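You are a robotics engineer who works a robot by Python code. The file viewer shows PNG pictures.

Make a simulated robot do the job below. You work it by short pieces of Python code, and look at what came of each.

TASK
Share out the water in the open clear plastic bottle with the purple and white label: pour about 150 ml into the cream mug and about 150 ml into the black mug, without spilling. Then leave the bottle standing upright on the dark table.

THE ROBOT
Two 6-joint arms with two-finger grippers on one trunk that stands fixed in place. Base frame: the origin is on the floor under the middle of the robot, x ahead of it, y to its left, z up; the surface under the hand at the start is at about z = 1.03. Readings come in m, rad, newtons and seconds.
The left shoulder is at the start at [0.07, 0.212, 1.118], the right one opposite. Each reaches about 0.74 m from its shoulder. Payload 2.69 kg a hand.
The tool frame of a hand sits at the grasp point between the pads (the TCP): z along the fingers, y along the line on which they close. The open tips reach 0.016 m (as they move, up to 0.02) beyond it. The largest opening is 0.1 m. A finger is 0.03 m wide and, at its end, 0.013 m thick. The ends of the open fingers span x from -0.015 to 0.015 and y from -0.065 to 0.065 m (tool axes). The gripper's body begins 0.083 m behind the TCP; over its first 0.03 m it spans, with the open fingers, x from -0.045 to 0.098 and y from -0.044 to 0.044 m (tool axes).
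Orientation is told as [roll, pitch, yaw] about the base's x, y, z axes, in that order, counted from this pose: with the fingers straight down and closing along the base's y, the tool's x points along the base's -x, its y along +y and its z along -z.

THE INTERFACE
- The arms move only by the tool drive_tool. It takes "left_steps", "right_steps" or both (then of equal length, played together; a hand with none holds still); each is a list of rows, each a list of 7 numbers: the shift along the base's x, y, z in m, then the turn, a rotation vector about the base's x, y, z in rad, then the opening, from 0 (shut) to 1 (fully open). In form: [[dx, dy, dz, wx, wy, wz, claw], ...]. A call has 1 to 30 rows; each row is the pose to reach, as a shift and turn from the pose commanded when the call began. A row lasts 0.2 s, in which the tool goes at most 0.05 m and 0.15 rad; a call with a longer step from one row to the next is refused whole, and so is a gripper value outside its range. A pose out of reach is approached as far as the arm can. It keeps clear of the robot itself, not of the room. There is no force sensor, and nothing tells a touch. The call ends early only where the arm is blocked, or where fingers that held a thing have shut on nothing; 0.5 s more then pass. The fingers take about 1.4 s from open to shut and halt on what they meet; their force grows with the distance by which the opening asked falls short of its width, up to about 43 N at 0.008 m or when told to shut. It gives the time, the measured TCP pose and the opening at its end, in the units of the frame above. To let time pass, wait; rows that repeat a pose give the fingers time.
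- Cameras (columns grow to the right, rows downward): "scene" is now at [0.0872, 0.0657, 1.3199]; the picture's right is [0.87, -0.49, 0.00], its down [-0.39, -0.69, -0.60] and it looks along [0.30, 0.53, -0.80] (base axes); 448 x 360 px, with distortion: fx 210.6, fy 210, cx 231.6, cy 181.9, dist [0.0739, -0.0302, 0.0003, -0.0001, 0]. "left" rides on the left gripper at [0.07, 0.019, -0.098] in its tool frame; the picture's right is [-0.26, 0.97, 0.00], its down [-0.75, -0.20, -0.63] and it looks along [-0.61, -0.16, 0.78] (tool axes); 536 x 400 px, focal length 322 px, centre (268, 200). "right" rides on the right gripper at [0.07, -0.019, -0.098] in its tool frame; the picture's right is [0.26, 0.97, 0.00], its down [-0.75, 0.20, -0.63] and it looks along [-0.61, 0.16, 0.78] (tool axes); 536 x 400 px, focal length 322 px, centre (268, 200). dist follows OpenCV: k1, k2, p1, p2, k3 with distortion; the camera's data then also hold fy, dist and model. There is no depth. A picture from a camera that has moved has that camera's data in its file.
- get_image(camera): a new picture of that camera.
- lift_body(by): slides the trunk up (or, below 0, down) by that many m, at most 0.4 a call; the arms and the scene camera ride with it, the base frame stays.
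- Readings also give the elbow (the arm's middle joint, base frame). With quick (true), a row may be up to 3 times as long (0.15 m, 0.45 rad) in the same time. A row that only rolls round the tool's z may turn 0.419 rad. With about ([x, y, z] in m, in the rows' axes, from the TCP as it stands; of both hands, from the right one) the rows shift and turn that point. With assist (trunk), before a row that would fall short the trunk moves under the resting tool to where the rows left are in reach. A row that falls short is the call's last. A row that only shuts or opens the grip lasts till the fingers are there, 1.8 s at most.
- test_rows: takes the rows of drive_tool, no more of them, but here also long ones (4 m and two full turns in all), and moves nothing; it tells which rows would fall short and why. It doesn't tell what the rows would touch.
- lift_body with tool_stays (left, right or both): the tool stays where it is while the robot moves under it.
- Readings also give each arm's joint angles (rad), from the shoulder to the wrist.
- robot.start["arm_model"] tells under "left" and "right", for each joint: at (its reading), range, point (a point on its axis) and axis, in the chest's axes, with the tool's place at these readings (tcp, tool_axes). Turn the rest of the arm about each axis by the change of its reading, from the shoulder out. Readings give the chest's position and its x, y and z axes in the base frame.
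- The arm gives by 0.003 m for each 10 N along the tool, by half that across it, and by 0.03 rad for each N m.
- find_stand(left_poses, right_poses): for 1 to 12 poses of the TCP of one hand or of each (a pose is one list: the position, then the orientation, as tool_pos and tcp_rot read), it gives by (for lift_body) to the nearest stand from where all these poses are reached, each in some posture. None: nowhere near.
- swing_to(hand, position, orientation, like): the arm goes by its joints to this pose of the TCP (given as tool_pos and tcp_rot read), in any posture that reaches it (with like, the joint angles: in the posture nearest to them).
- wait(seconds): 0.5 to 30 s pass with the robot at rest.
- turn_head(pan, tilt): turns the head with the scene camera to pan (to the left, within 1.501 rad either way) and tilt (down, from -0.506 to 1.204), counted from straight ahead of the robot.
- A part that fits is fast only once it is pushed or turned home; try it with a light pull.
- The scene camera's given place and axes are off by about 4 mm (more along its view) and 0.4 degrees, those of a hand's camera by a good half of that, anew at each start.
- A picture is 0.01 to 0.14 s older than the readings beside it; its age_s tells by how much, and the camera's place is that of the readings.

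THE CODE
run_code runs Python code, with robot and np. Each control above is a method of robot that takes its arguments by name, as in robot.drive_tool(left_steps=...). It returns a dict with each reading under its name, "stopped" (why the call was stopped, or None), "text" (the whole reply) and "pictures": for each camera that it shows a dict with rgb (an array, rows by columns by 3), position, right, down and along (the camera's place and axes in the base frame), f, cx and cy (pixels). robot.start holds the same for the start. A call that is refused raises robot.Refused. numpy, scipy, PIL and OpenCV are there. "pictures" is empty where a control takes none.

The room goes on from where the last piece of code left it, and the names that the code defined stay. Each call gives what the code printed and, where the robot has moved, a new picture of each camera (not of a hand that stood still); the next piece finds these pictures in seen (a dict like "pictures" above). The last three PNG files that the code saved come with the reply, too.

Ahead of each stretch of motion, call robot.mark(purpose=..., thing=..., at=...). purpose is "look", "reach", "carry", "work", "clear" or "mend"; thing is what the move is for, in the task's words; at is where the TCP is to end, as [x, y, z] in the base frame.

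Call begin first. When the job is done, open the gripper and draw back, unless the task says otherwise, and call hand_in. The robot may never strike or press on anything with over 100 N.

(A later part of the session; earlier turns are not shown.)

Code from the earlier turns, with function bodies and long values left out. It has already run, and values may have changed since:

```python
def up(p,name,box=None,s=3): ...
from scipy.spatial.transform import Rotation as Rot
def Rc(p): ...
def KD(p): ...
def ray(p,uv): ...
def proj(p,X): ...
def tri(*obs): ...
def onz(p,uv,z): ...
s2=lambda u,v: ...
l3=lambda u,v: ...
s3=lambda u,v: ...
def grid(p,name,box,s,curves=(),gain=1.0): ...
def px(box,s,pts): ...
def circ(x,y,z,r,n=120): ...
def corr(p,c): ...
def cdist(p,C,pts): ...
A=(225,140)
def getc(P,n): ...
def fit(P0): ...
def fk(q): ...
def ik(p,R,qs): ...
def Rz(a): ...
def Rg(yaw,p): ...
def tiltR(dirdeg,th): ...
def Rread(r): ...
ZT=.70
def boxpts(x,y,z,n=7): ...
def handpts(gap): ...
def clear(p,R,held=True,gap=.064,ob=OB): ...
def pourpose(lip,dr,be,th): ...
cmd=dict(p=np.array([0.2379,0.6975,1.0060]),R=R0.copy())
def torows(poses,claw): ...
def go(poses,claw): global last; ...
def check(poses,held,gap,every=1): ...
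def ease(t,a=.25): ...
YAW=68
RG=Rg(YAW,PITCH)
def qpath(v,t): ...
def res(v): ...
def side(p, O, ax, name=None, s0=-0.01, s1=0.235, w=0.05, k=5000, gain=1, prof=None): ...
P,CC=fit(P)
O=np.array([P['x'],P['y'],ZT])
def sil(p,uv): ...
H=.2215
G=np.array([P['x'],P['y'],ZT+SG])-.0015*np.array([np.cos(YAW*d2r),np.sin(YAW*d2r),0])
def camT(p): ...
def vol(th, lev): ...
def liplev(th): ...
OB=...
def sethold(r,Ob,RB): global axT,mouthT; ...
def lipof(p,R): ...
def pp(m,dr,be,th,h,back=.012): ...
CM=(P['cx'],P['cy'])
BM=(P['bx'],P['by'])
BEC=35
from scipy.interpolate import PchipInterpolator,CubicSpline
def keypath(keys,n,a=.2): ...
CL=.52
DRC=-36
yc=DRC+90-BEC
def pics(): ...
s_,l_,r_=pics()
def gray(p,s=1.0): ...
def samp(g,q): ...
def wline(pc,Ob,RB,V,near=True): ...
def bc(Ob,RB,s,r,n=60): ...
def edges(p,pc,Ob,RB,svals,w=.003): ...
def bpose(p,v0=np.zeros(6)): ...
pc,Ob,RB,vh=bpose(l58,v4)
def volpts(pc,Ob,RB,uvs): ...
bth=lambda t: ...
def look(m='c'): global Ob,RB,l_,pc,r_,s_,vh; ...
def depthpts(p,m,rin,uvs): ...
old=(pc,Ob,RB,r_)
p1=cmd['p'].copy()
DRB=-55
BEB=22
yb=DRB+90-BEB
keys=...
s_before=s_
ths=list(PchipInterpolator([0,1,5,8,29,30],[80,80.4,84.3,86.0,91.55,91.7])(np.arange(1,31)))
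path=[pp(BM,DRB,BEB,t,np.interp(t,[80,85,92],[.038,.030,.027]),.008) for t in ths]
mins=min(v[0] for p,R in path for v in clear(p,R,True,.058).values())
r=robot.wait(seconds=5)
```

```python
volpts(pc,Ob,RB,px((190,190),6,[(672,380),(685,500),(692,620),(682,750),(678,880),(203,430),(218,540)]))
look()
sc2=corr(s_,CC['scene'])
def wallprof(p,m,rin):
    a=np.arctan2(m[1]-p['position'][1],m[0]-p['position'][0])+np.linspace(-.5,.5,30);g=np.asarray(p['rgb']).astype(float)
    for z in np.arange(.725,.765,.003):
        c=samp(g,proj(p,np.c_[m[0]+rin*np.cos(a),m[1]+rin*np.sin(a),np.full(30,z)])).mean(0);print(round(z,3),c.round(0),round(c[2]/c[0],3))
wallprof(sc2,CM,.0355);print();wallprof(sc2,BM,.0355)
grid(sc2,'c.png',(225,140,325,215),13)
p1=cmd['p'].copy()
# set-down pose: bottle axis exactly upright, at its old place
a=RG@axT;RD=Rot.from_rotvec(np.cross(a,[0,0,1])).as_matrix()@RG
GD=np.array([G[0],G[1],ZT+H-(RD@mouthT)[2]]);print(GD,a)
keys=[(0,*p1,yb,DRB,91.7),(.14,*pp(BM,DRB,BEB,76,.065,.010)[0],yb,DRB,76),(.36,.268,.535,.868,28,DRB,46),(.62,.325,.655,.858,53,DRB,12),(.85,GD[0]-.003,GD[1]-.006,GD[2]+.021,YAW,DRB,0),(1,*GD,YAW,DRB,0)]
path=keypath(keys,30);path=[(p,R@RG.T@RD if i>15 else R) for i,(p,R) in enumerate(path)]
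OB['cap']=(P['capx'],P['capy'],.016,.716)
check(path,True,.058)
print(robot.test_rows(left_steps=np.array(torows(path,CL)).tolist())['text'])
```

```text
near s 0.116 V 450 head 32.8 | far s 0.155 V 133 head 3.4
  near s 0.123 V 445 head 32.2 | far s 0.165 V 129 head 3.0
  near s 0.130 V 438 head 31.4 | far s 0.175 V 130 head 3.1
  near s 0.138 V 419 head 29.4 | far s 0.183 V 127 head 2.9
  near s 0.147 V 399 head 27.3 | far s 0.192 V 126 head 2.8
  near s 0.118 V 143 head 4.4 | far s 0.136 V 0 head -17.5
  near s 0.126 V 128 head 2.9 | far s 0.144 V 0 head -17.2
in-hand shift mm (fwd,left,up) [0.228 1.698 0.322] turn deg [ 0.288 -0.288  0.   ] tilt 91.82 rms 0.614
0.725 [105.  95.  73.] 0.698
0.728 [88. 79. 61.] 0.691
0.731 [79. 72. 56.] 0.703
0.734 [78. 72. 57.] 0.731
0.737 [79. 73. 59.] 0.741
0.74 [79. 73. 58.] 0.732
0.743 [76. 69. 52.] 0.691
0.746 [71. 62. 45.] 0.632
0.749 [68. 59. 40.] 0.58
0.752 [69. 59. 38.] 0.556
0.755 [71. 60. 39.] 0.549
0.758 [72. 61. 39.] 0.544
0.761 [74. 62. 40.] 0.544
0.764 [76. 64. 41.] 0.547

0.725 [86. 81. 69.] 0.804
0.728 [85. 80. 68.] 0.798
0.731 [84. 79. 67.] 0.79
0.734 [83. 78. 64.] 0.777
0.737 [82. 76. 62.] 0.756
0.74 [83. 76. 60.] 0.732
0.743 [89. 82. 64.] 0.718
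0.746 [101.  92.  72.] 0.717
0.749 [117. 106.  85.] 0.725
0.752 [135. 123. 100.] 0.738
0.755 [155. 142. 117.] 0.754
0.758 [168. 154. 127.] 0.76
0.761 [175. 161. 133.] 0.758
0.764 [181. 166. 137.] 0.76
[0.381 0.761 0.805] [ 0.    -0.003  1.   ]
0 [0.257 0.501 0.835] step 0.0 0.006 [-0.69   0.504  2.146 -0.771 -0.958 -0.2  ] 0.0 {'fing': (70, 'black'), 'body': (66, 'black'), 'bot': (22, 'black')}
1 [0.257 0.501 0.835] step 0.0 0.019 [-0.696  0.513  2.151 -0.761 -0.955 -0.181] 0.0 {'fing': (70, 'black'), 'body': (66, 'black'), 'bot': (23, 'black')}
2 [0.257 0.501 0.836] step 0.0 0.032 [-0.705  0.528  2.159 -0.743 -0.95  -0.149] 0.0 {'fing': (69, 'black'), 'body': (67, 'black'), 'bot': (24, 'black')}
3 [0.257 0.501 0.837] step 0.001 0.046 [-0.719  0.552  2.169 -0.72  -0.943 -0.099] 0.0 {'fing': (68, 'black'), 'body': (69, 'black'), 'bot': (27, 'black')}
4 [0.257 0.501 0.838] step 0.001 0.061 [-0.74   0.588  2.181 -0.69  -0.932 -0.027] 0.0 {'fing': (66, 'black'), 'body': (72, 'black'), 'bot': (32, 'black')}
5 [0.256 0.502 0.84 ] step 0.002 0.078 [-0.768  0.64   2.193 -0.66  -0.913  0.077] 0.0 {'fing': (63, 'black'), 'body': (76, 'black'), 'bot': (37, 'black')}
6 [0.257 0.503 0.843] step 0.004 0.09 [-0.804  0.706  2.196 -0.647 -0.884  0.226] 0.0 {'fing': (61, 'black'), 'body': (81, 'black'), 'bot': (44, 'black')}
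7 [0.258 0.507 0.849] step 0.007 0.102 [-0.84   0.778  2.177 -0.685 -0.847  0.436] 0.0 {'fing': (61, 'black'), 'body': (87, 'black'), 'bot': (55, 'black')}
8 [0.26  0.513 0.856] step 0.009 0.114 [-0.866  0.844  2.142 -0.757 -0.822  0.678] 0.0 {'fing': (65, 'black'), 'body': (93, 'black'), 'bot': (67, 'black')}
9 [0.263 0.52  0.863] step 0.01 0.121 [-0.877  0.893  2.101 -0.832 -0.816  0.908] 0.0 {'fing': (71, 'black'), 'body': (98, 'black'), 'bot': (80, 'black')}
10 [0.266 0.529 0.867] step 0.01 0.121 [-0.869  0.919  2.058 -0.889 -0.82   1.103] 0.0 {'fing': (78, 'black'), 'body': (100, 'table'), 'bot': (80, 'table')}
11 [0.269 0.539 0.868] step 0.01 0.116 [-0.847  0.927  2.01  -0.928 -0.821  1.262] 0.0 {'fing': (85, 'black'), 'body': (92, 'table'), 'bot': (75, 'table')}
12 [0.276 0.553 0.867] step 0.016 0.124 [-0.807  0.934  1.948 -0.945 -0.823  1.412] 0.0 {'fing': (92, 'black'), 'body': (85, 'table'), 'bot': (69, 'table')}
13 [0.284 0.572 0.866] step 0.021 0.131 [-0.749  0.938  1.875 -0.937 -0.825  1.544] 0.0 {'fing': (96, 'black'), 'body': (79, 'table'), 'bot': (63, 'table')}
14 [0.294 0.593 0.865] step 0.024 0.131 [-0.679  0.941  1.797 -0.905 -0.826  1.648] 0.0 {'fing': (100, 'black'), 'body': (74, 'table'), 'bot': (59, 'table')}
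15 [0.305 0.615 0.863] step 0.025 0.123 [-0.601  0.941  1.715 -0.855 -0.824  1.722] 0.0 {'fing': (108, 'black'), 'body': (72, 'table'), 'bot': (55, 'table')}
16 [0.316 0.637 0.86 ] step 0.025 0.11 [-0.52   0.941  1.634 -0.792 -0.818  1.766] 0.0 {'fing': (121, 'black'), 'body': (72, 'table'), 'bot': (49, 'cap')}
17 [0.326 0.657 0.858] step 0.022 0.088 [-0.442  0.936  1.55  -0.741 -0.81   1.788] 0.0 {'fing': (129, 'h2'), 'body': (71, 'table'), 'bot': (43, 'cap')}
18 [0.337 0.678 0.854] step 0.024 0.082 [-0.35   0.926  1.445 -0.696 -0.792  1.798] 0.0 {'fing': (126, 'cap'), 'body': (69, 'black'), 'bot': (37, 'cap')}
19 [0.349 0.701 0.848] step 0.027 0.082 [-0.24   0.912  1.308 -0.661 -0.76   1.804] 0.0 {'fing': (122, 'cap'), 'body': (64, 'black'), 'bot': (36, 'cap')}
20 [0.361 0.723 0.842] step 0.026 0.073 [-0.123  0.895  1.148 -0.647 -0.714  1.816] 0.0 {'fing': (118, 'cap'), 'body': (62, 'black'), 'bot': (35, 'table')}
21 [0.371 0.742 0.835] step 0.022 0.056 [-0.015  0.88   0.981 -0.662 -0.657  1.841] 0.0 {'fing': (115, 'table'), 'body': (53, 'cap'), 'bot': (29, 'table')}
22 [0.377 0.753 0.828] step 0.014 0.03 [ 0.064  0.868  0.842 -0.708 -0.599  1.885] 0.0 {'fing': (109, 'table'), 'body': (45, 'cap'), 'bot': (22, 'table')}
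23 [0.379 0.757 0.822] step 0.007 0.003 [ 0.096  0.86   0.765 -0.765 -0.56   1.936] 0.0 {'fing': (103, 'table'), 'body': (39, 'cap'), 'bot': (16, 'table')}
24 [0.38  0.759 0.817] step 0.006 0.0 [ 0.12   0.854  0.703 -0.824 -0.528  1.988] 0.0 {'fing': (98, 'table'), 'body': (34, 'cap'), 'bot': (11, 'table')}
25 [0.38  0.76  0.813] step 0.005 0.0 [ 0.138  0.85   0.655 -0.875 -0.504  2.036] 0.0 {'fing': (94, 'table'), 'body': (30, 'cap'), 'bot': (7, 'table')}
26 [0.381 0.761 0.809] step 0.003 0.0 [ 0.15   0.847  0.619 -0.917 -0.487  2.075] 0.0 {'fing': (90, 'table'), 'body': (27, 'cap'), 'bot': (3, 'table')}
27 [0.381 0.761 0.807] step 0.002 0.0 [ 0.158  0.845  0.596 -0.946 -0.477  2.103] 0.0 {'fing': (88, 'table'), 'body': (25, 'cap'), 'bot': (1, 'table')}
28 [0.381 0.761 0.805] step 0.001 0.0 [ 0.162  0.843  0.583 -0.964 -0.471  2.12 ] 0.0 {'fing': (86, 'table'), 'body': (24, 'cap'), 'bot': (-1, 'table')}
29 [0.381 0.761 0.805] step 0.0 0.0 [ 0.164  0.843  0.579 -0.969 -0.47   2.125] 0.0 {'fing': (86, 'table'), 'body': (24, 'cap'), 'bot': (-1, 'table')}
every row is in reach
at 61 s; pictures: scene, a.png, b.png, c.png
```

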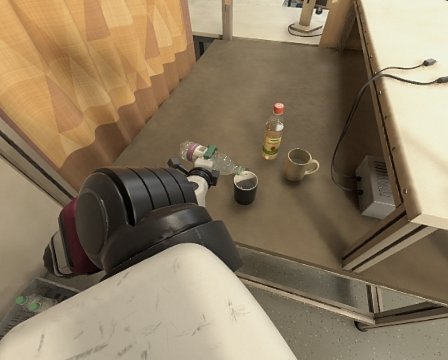

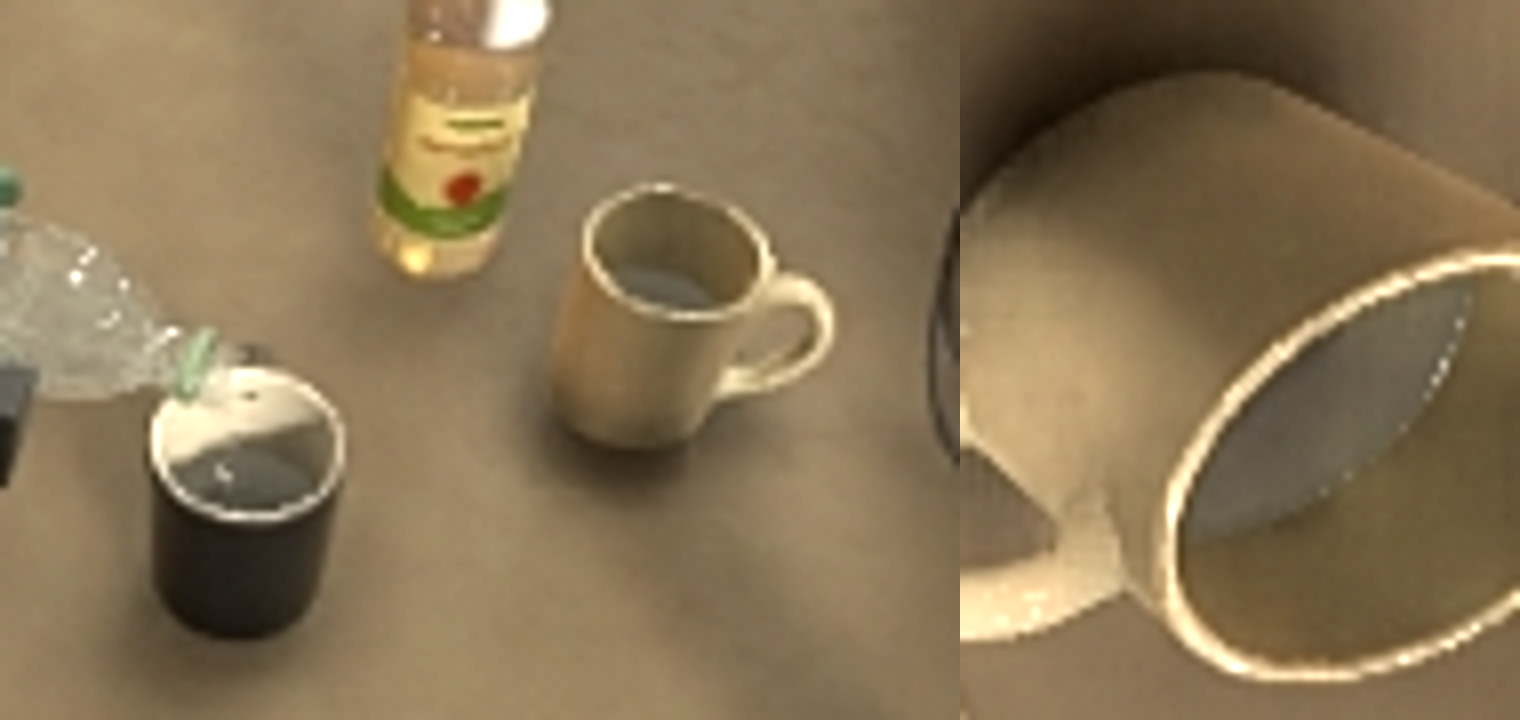

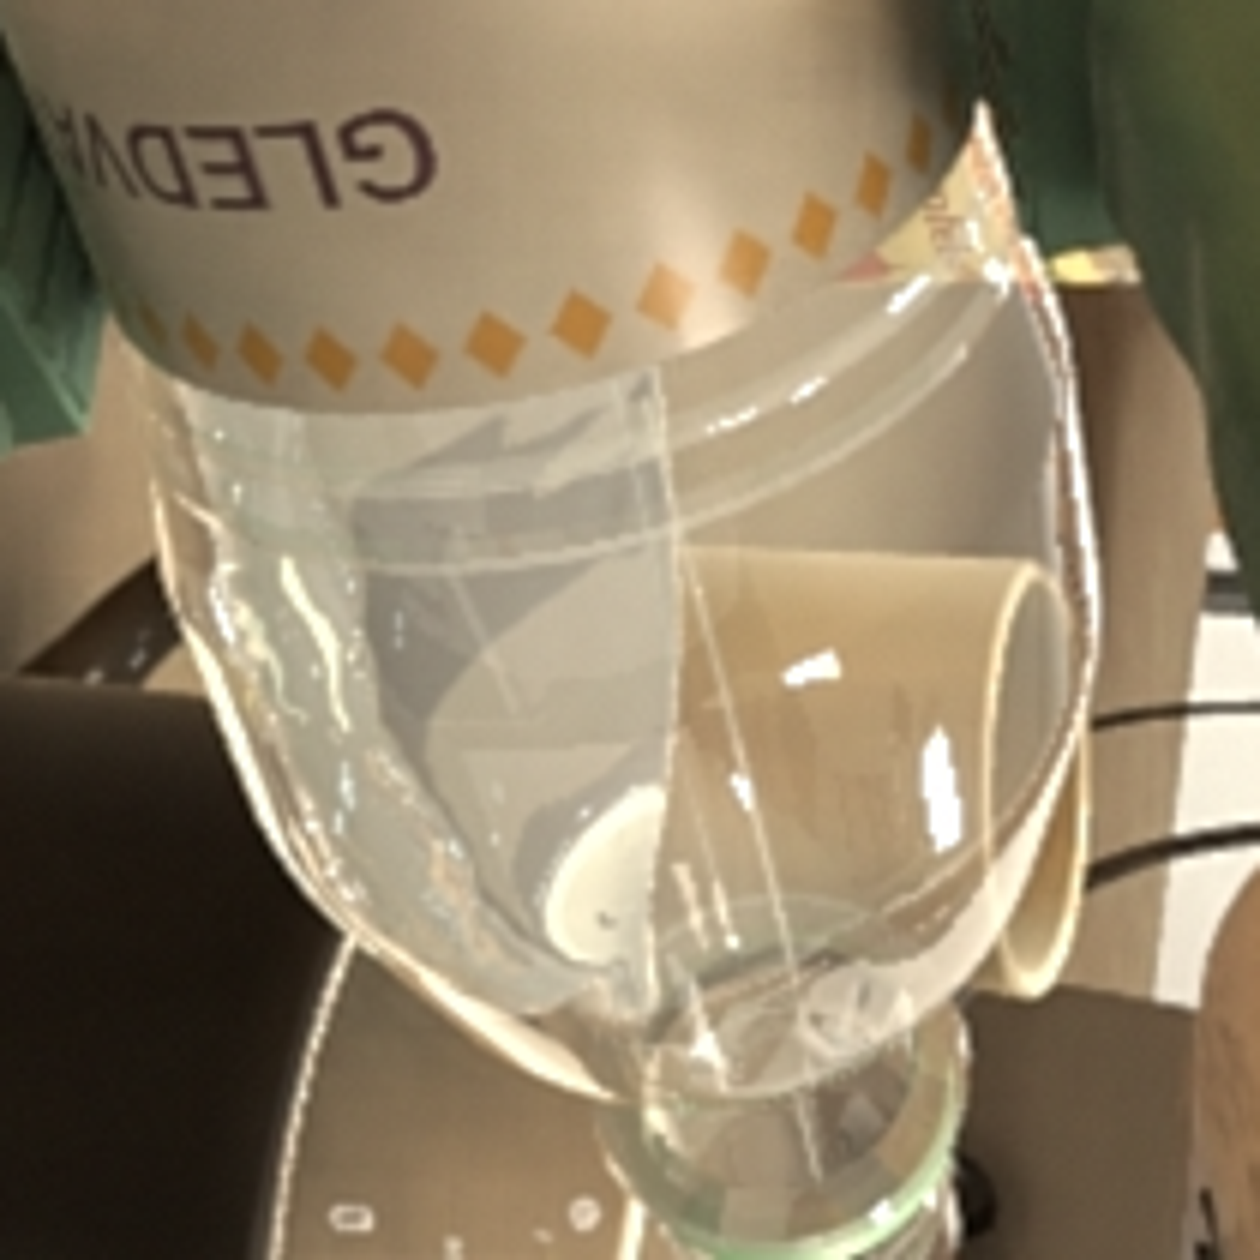

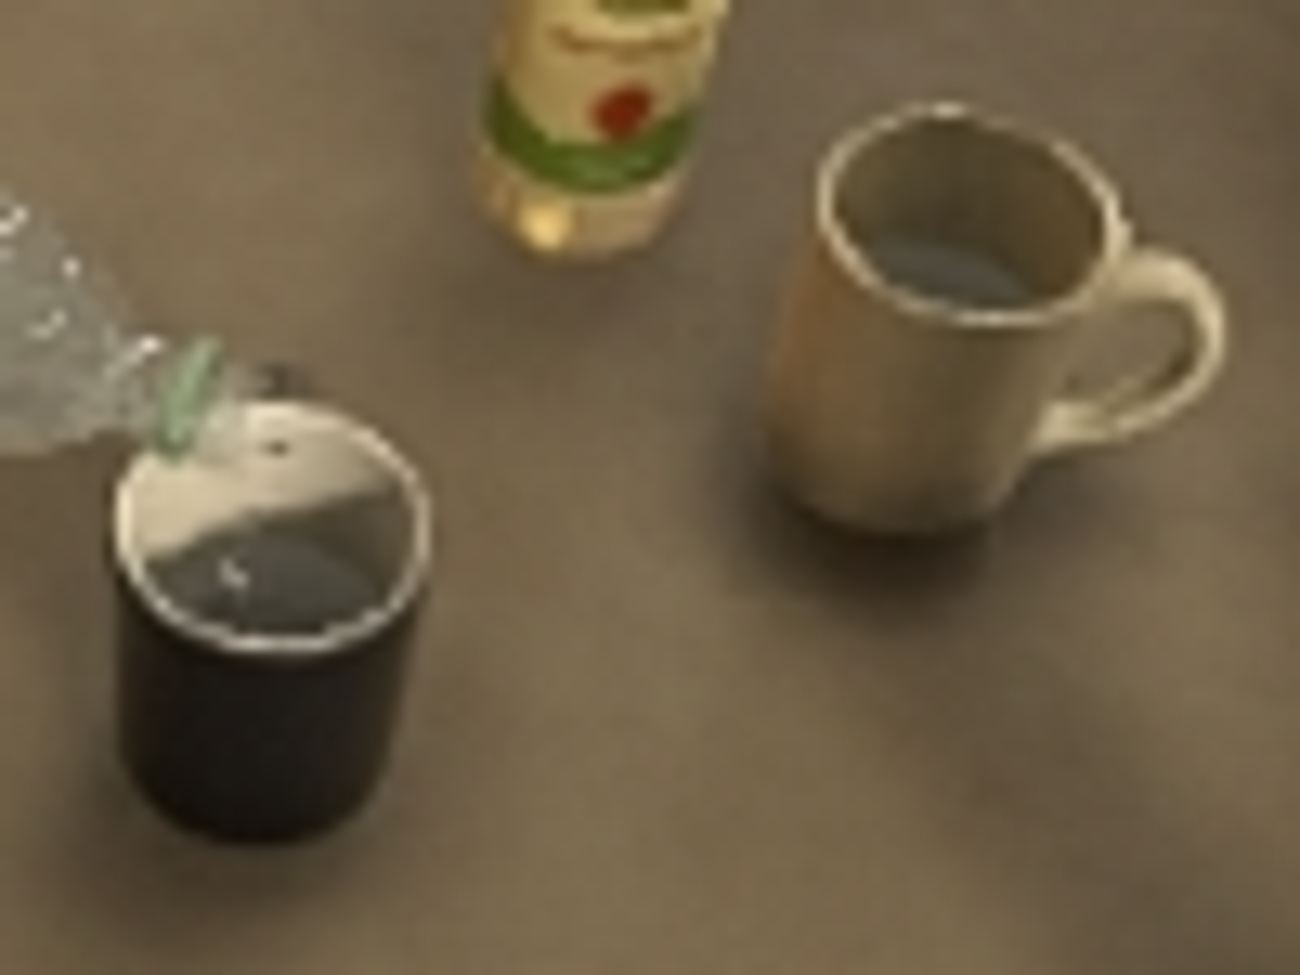

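```python
volpts(pc,Ob,RB,px((190,190),6,[(660,380),(672,500),(682,620),(667,750),(655,880),(198,430),(212,540)]))
print(depthpts(sc2,np.array(BM),.035,px(A,13,[(270,537),(310,545),(345,563),(372,590)])),depthpts(sc2,np.array(CM),.0355,px(A,13,[(890,240),(930,240),(975,252),(1010,275)])))
g1=np.asarray(s_['rgb']).astype(float);g0=np.asarray(s_before['rgb']).astype(float)
a=np.arctan2(BM[1]-sc2['position'][1],BM[0]-sc2['position'][0])+np.linspace(-.9,-.2,30)
for z in np.arange(.728,.76,.002):
    q=proj(sc2,np.c_[BM[0]+.035*np.cos(a),BM[1]+.035*np.sin(a),np.full(30,z)]);c=samp(g1,q).mean(0);d=samp(g0,q).mean(0);print(round(z,3),round(c[2]/c[0]/(d[2]/d[0]),3),round(c[2]/c[0],3))
```

```text
near s 0.116 V 445 head 32.2 | far s 0.154 V 122 head 2.3
  near s 0.123 V 440 head 31.5 | far s 0.165 V 117 head 1.8
  near s 0.130 V 434 head 30.9 | far s 0.175 V 121 head 2.2
  near s 0.138 V 413 head 28.6 | far s 0.183 V 115 head 1.6
  near s 0.147 V 387 head 26.1 | far s 0.190 V 113 head 1.4
  near s 0.118 V 137 head 3.7 | far s 0.135 V 0 head -17.4
  near s 0.126 V 120 head 2.1 | far s 0.143 V 1 head -16.9
[0.74  0.741 0.741 0.74 ] [0.745 0.746 0.746 0.745]
0.728 1.167 0.787
0.73 1.165 0.783
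0.732 1.16 0.78
0.734 1.152 0.777
0.736 1.142 0.771
0.738 1.124 0.759
0.74 1.099 0.741
0.742 1.071 0.72
0.744 1.044 0.7
0.746 1.022 0.685
0.748 1.005 0.675
0.75 0.998 0.672
0.752 0.998 0.67
0.754 1.001 0.671
0.756 1.004 0.679
0.758 1.008 0.691
0.76 1.012 0.701
at 61 s; pictures: none, as the robot has not moved
```

```python
robot.mark(purpose='carry',thing='open clear plastic bottle, upright onto the dark table',at=GD.tolist())
r=go(path,CL)
s_,l_,r_=pics();pc,Ob,RB,vh=bpose(l_,vh);print('base',Ob,'start',O,(Ob-O)*1000)
up(s_,'a.png',(170,70,340,220),7)
```

```text
stopped None clock 66.8 pos [0.38, 0.7607, 0.8055] err mm [-0.818 -0.224  0.513] rot err [-0.001  0.003  0.001] gap 0.0558 q [0.155, 0.841, 0.0, 0.602, -0.939, -0.483, 2.093] chest [0.0011, -0.0001, 1.1183]
in-hand shift mm (fwd,left,up) [0.339 1.621 0.355] turn deg [ 0.341 -0.355  0.   ] tilt 0.38 rms 0.584
base [0.38  0.763 0.7  ] start [0.381 0.762 0.7  ] [-1.668  1.181  0.42 ]
at 67 s; pictures: scene, left, a.png
```

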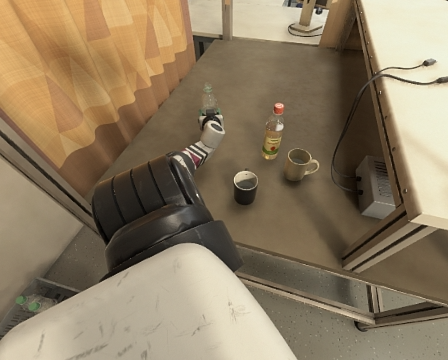

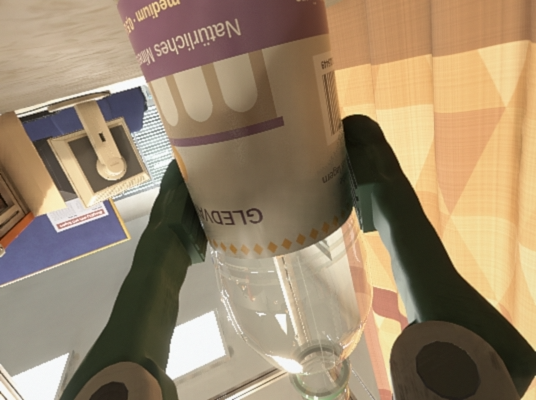

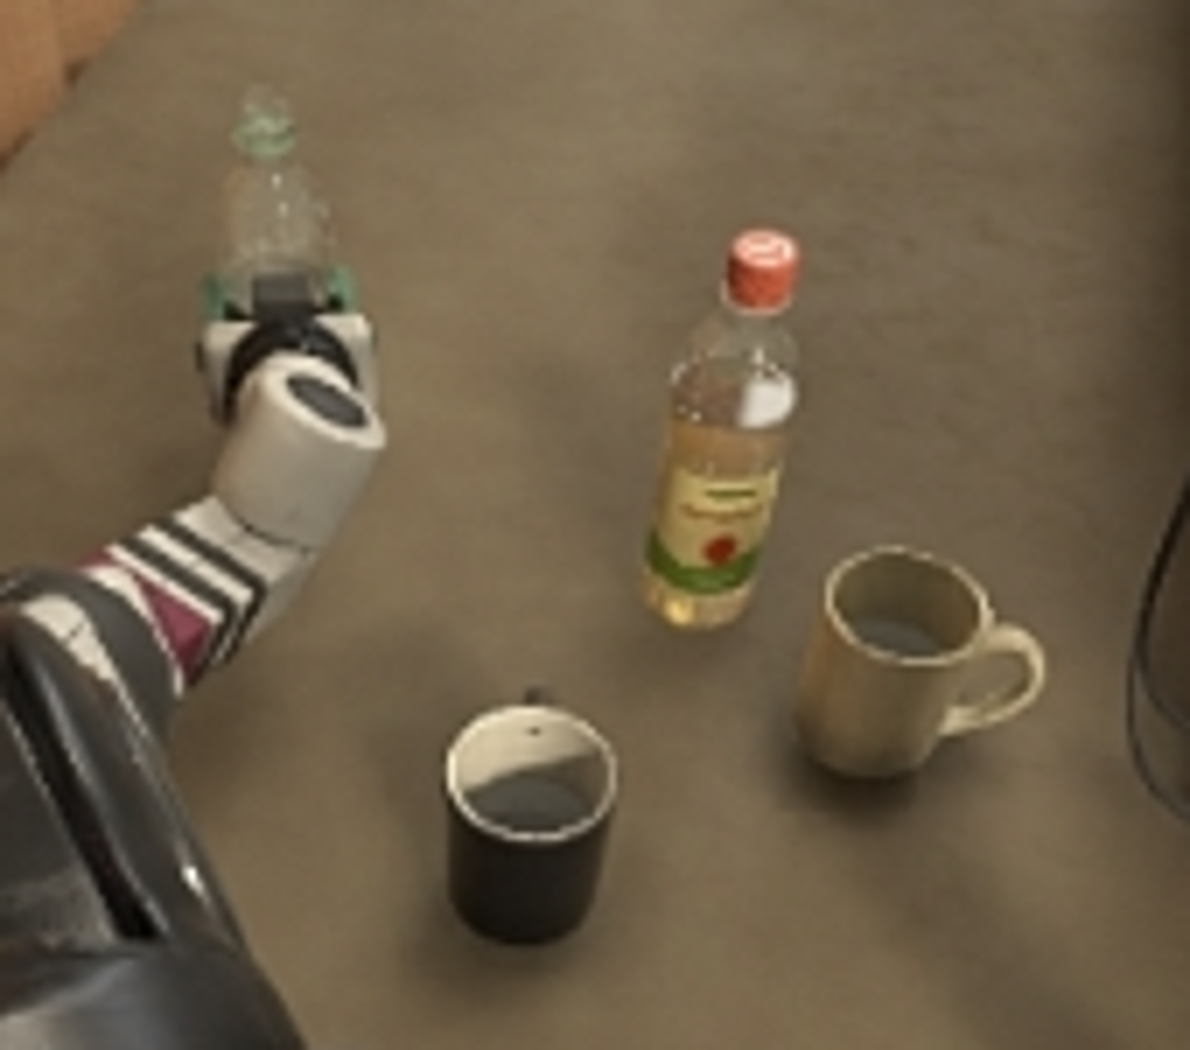

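```python
end=GD-.13*RD[:,2]+[0,0,.025]
robot.mark(purpose='clear',thing='open clear plastic bottle',at=end.tolist())
path=[(GD,RD)]+[(GD+(end-GD)*t,RD) for t in ease(np.arange(1,9)/8,.35)]
print(min(v[0] for p,R in path for v in clear(p,R,False,.1).values()))
r=go(path[:1],1)
assert r['left_finger_gap']>.095
r=go(path[1:],1)
s_,l_,r_=pics();up(s_,'a.png',(150,70,340,240),6)
```

```text
32
stopped None clock 68.0 pos [0.3804, 0.761, 0.805] err mm [-0.418  0.076  0.013] rot err [0.001 0.001 0.004] gap 0.0999 q [0.161, 0.841, 0.0, 0.59, -0.951, -0.478, 2.107] chest [0.001, -0.0003, 1.1183]
stopped None clock 70.6 pos [0.3331, 0.6455, 0.8646] err mm [-0.664  0.907  0.656] rot err [-0.001  0.002  0.002] gap 0.0999 q [-0.284, 0.848, 0.0, 1.665, -0.529, -1.14, 1.682] chest [0.0009, -0.0004, 1.1183]
at 71 s; pictures: scene, left, a.png
```

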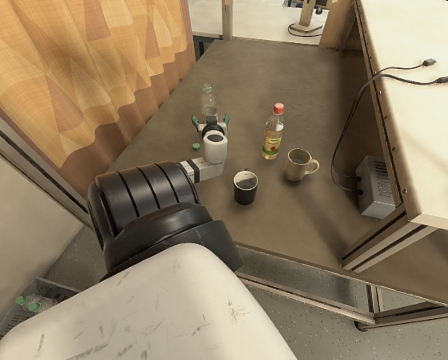

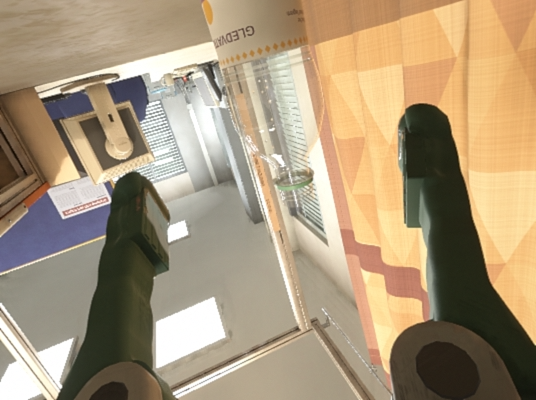

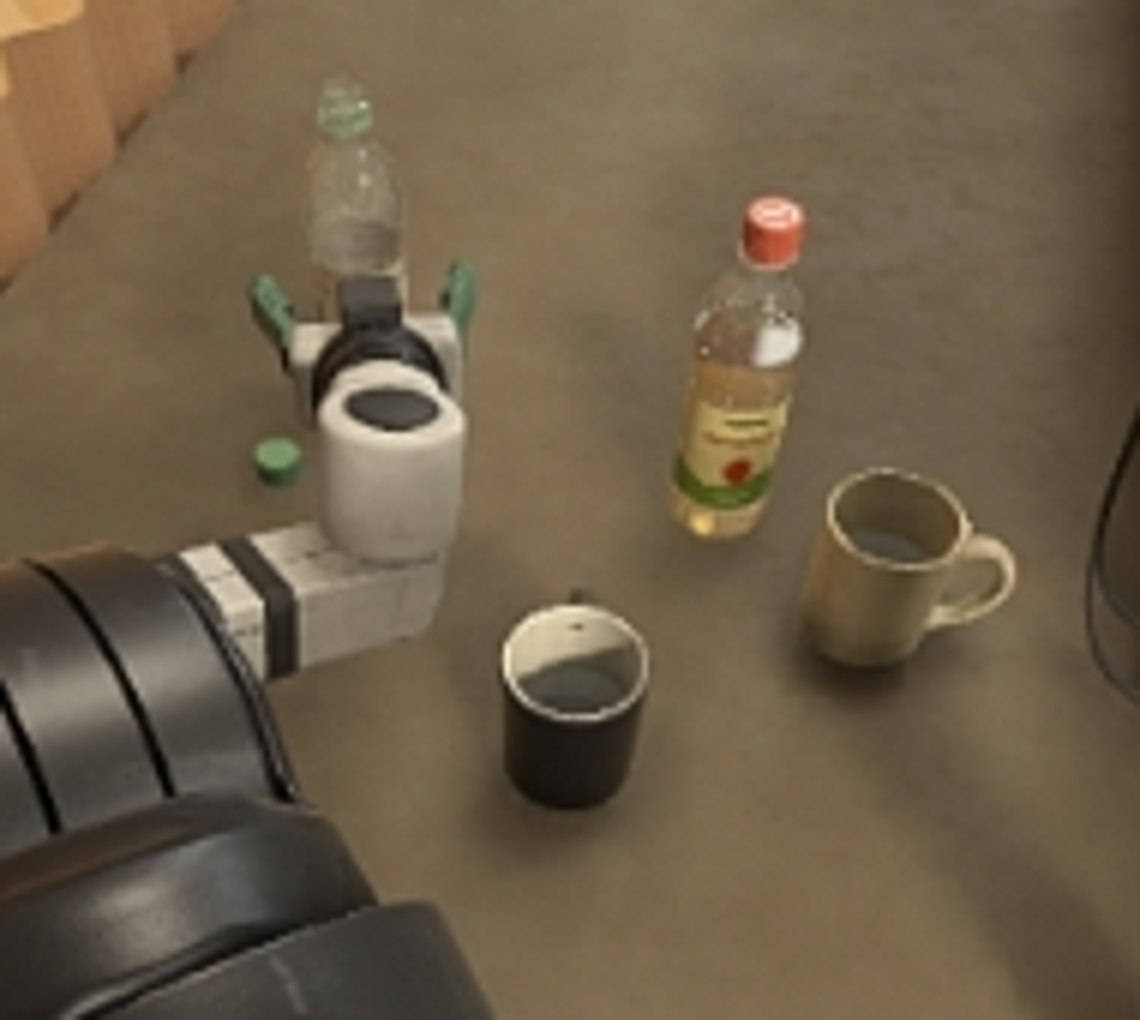

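Request:
hand_in()

```text
Handed in.
```

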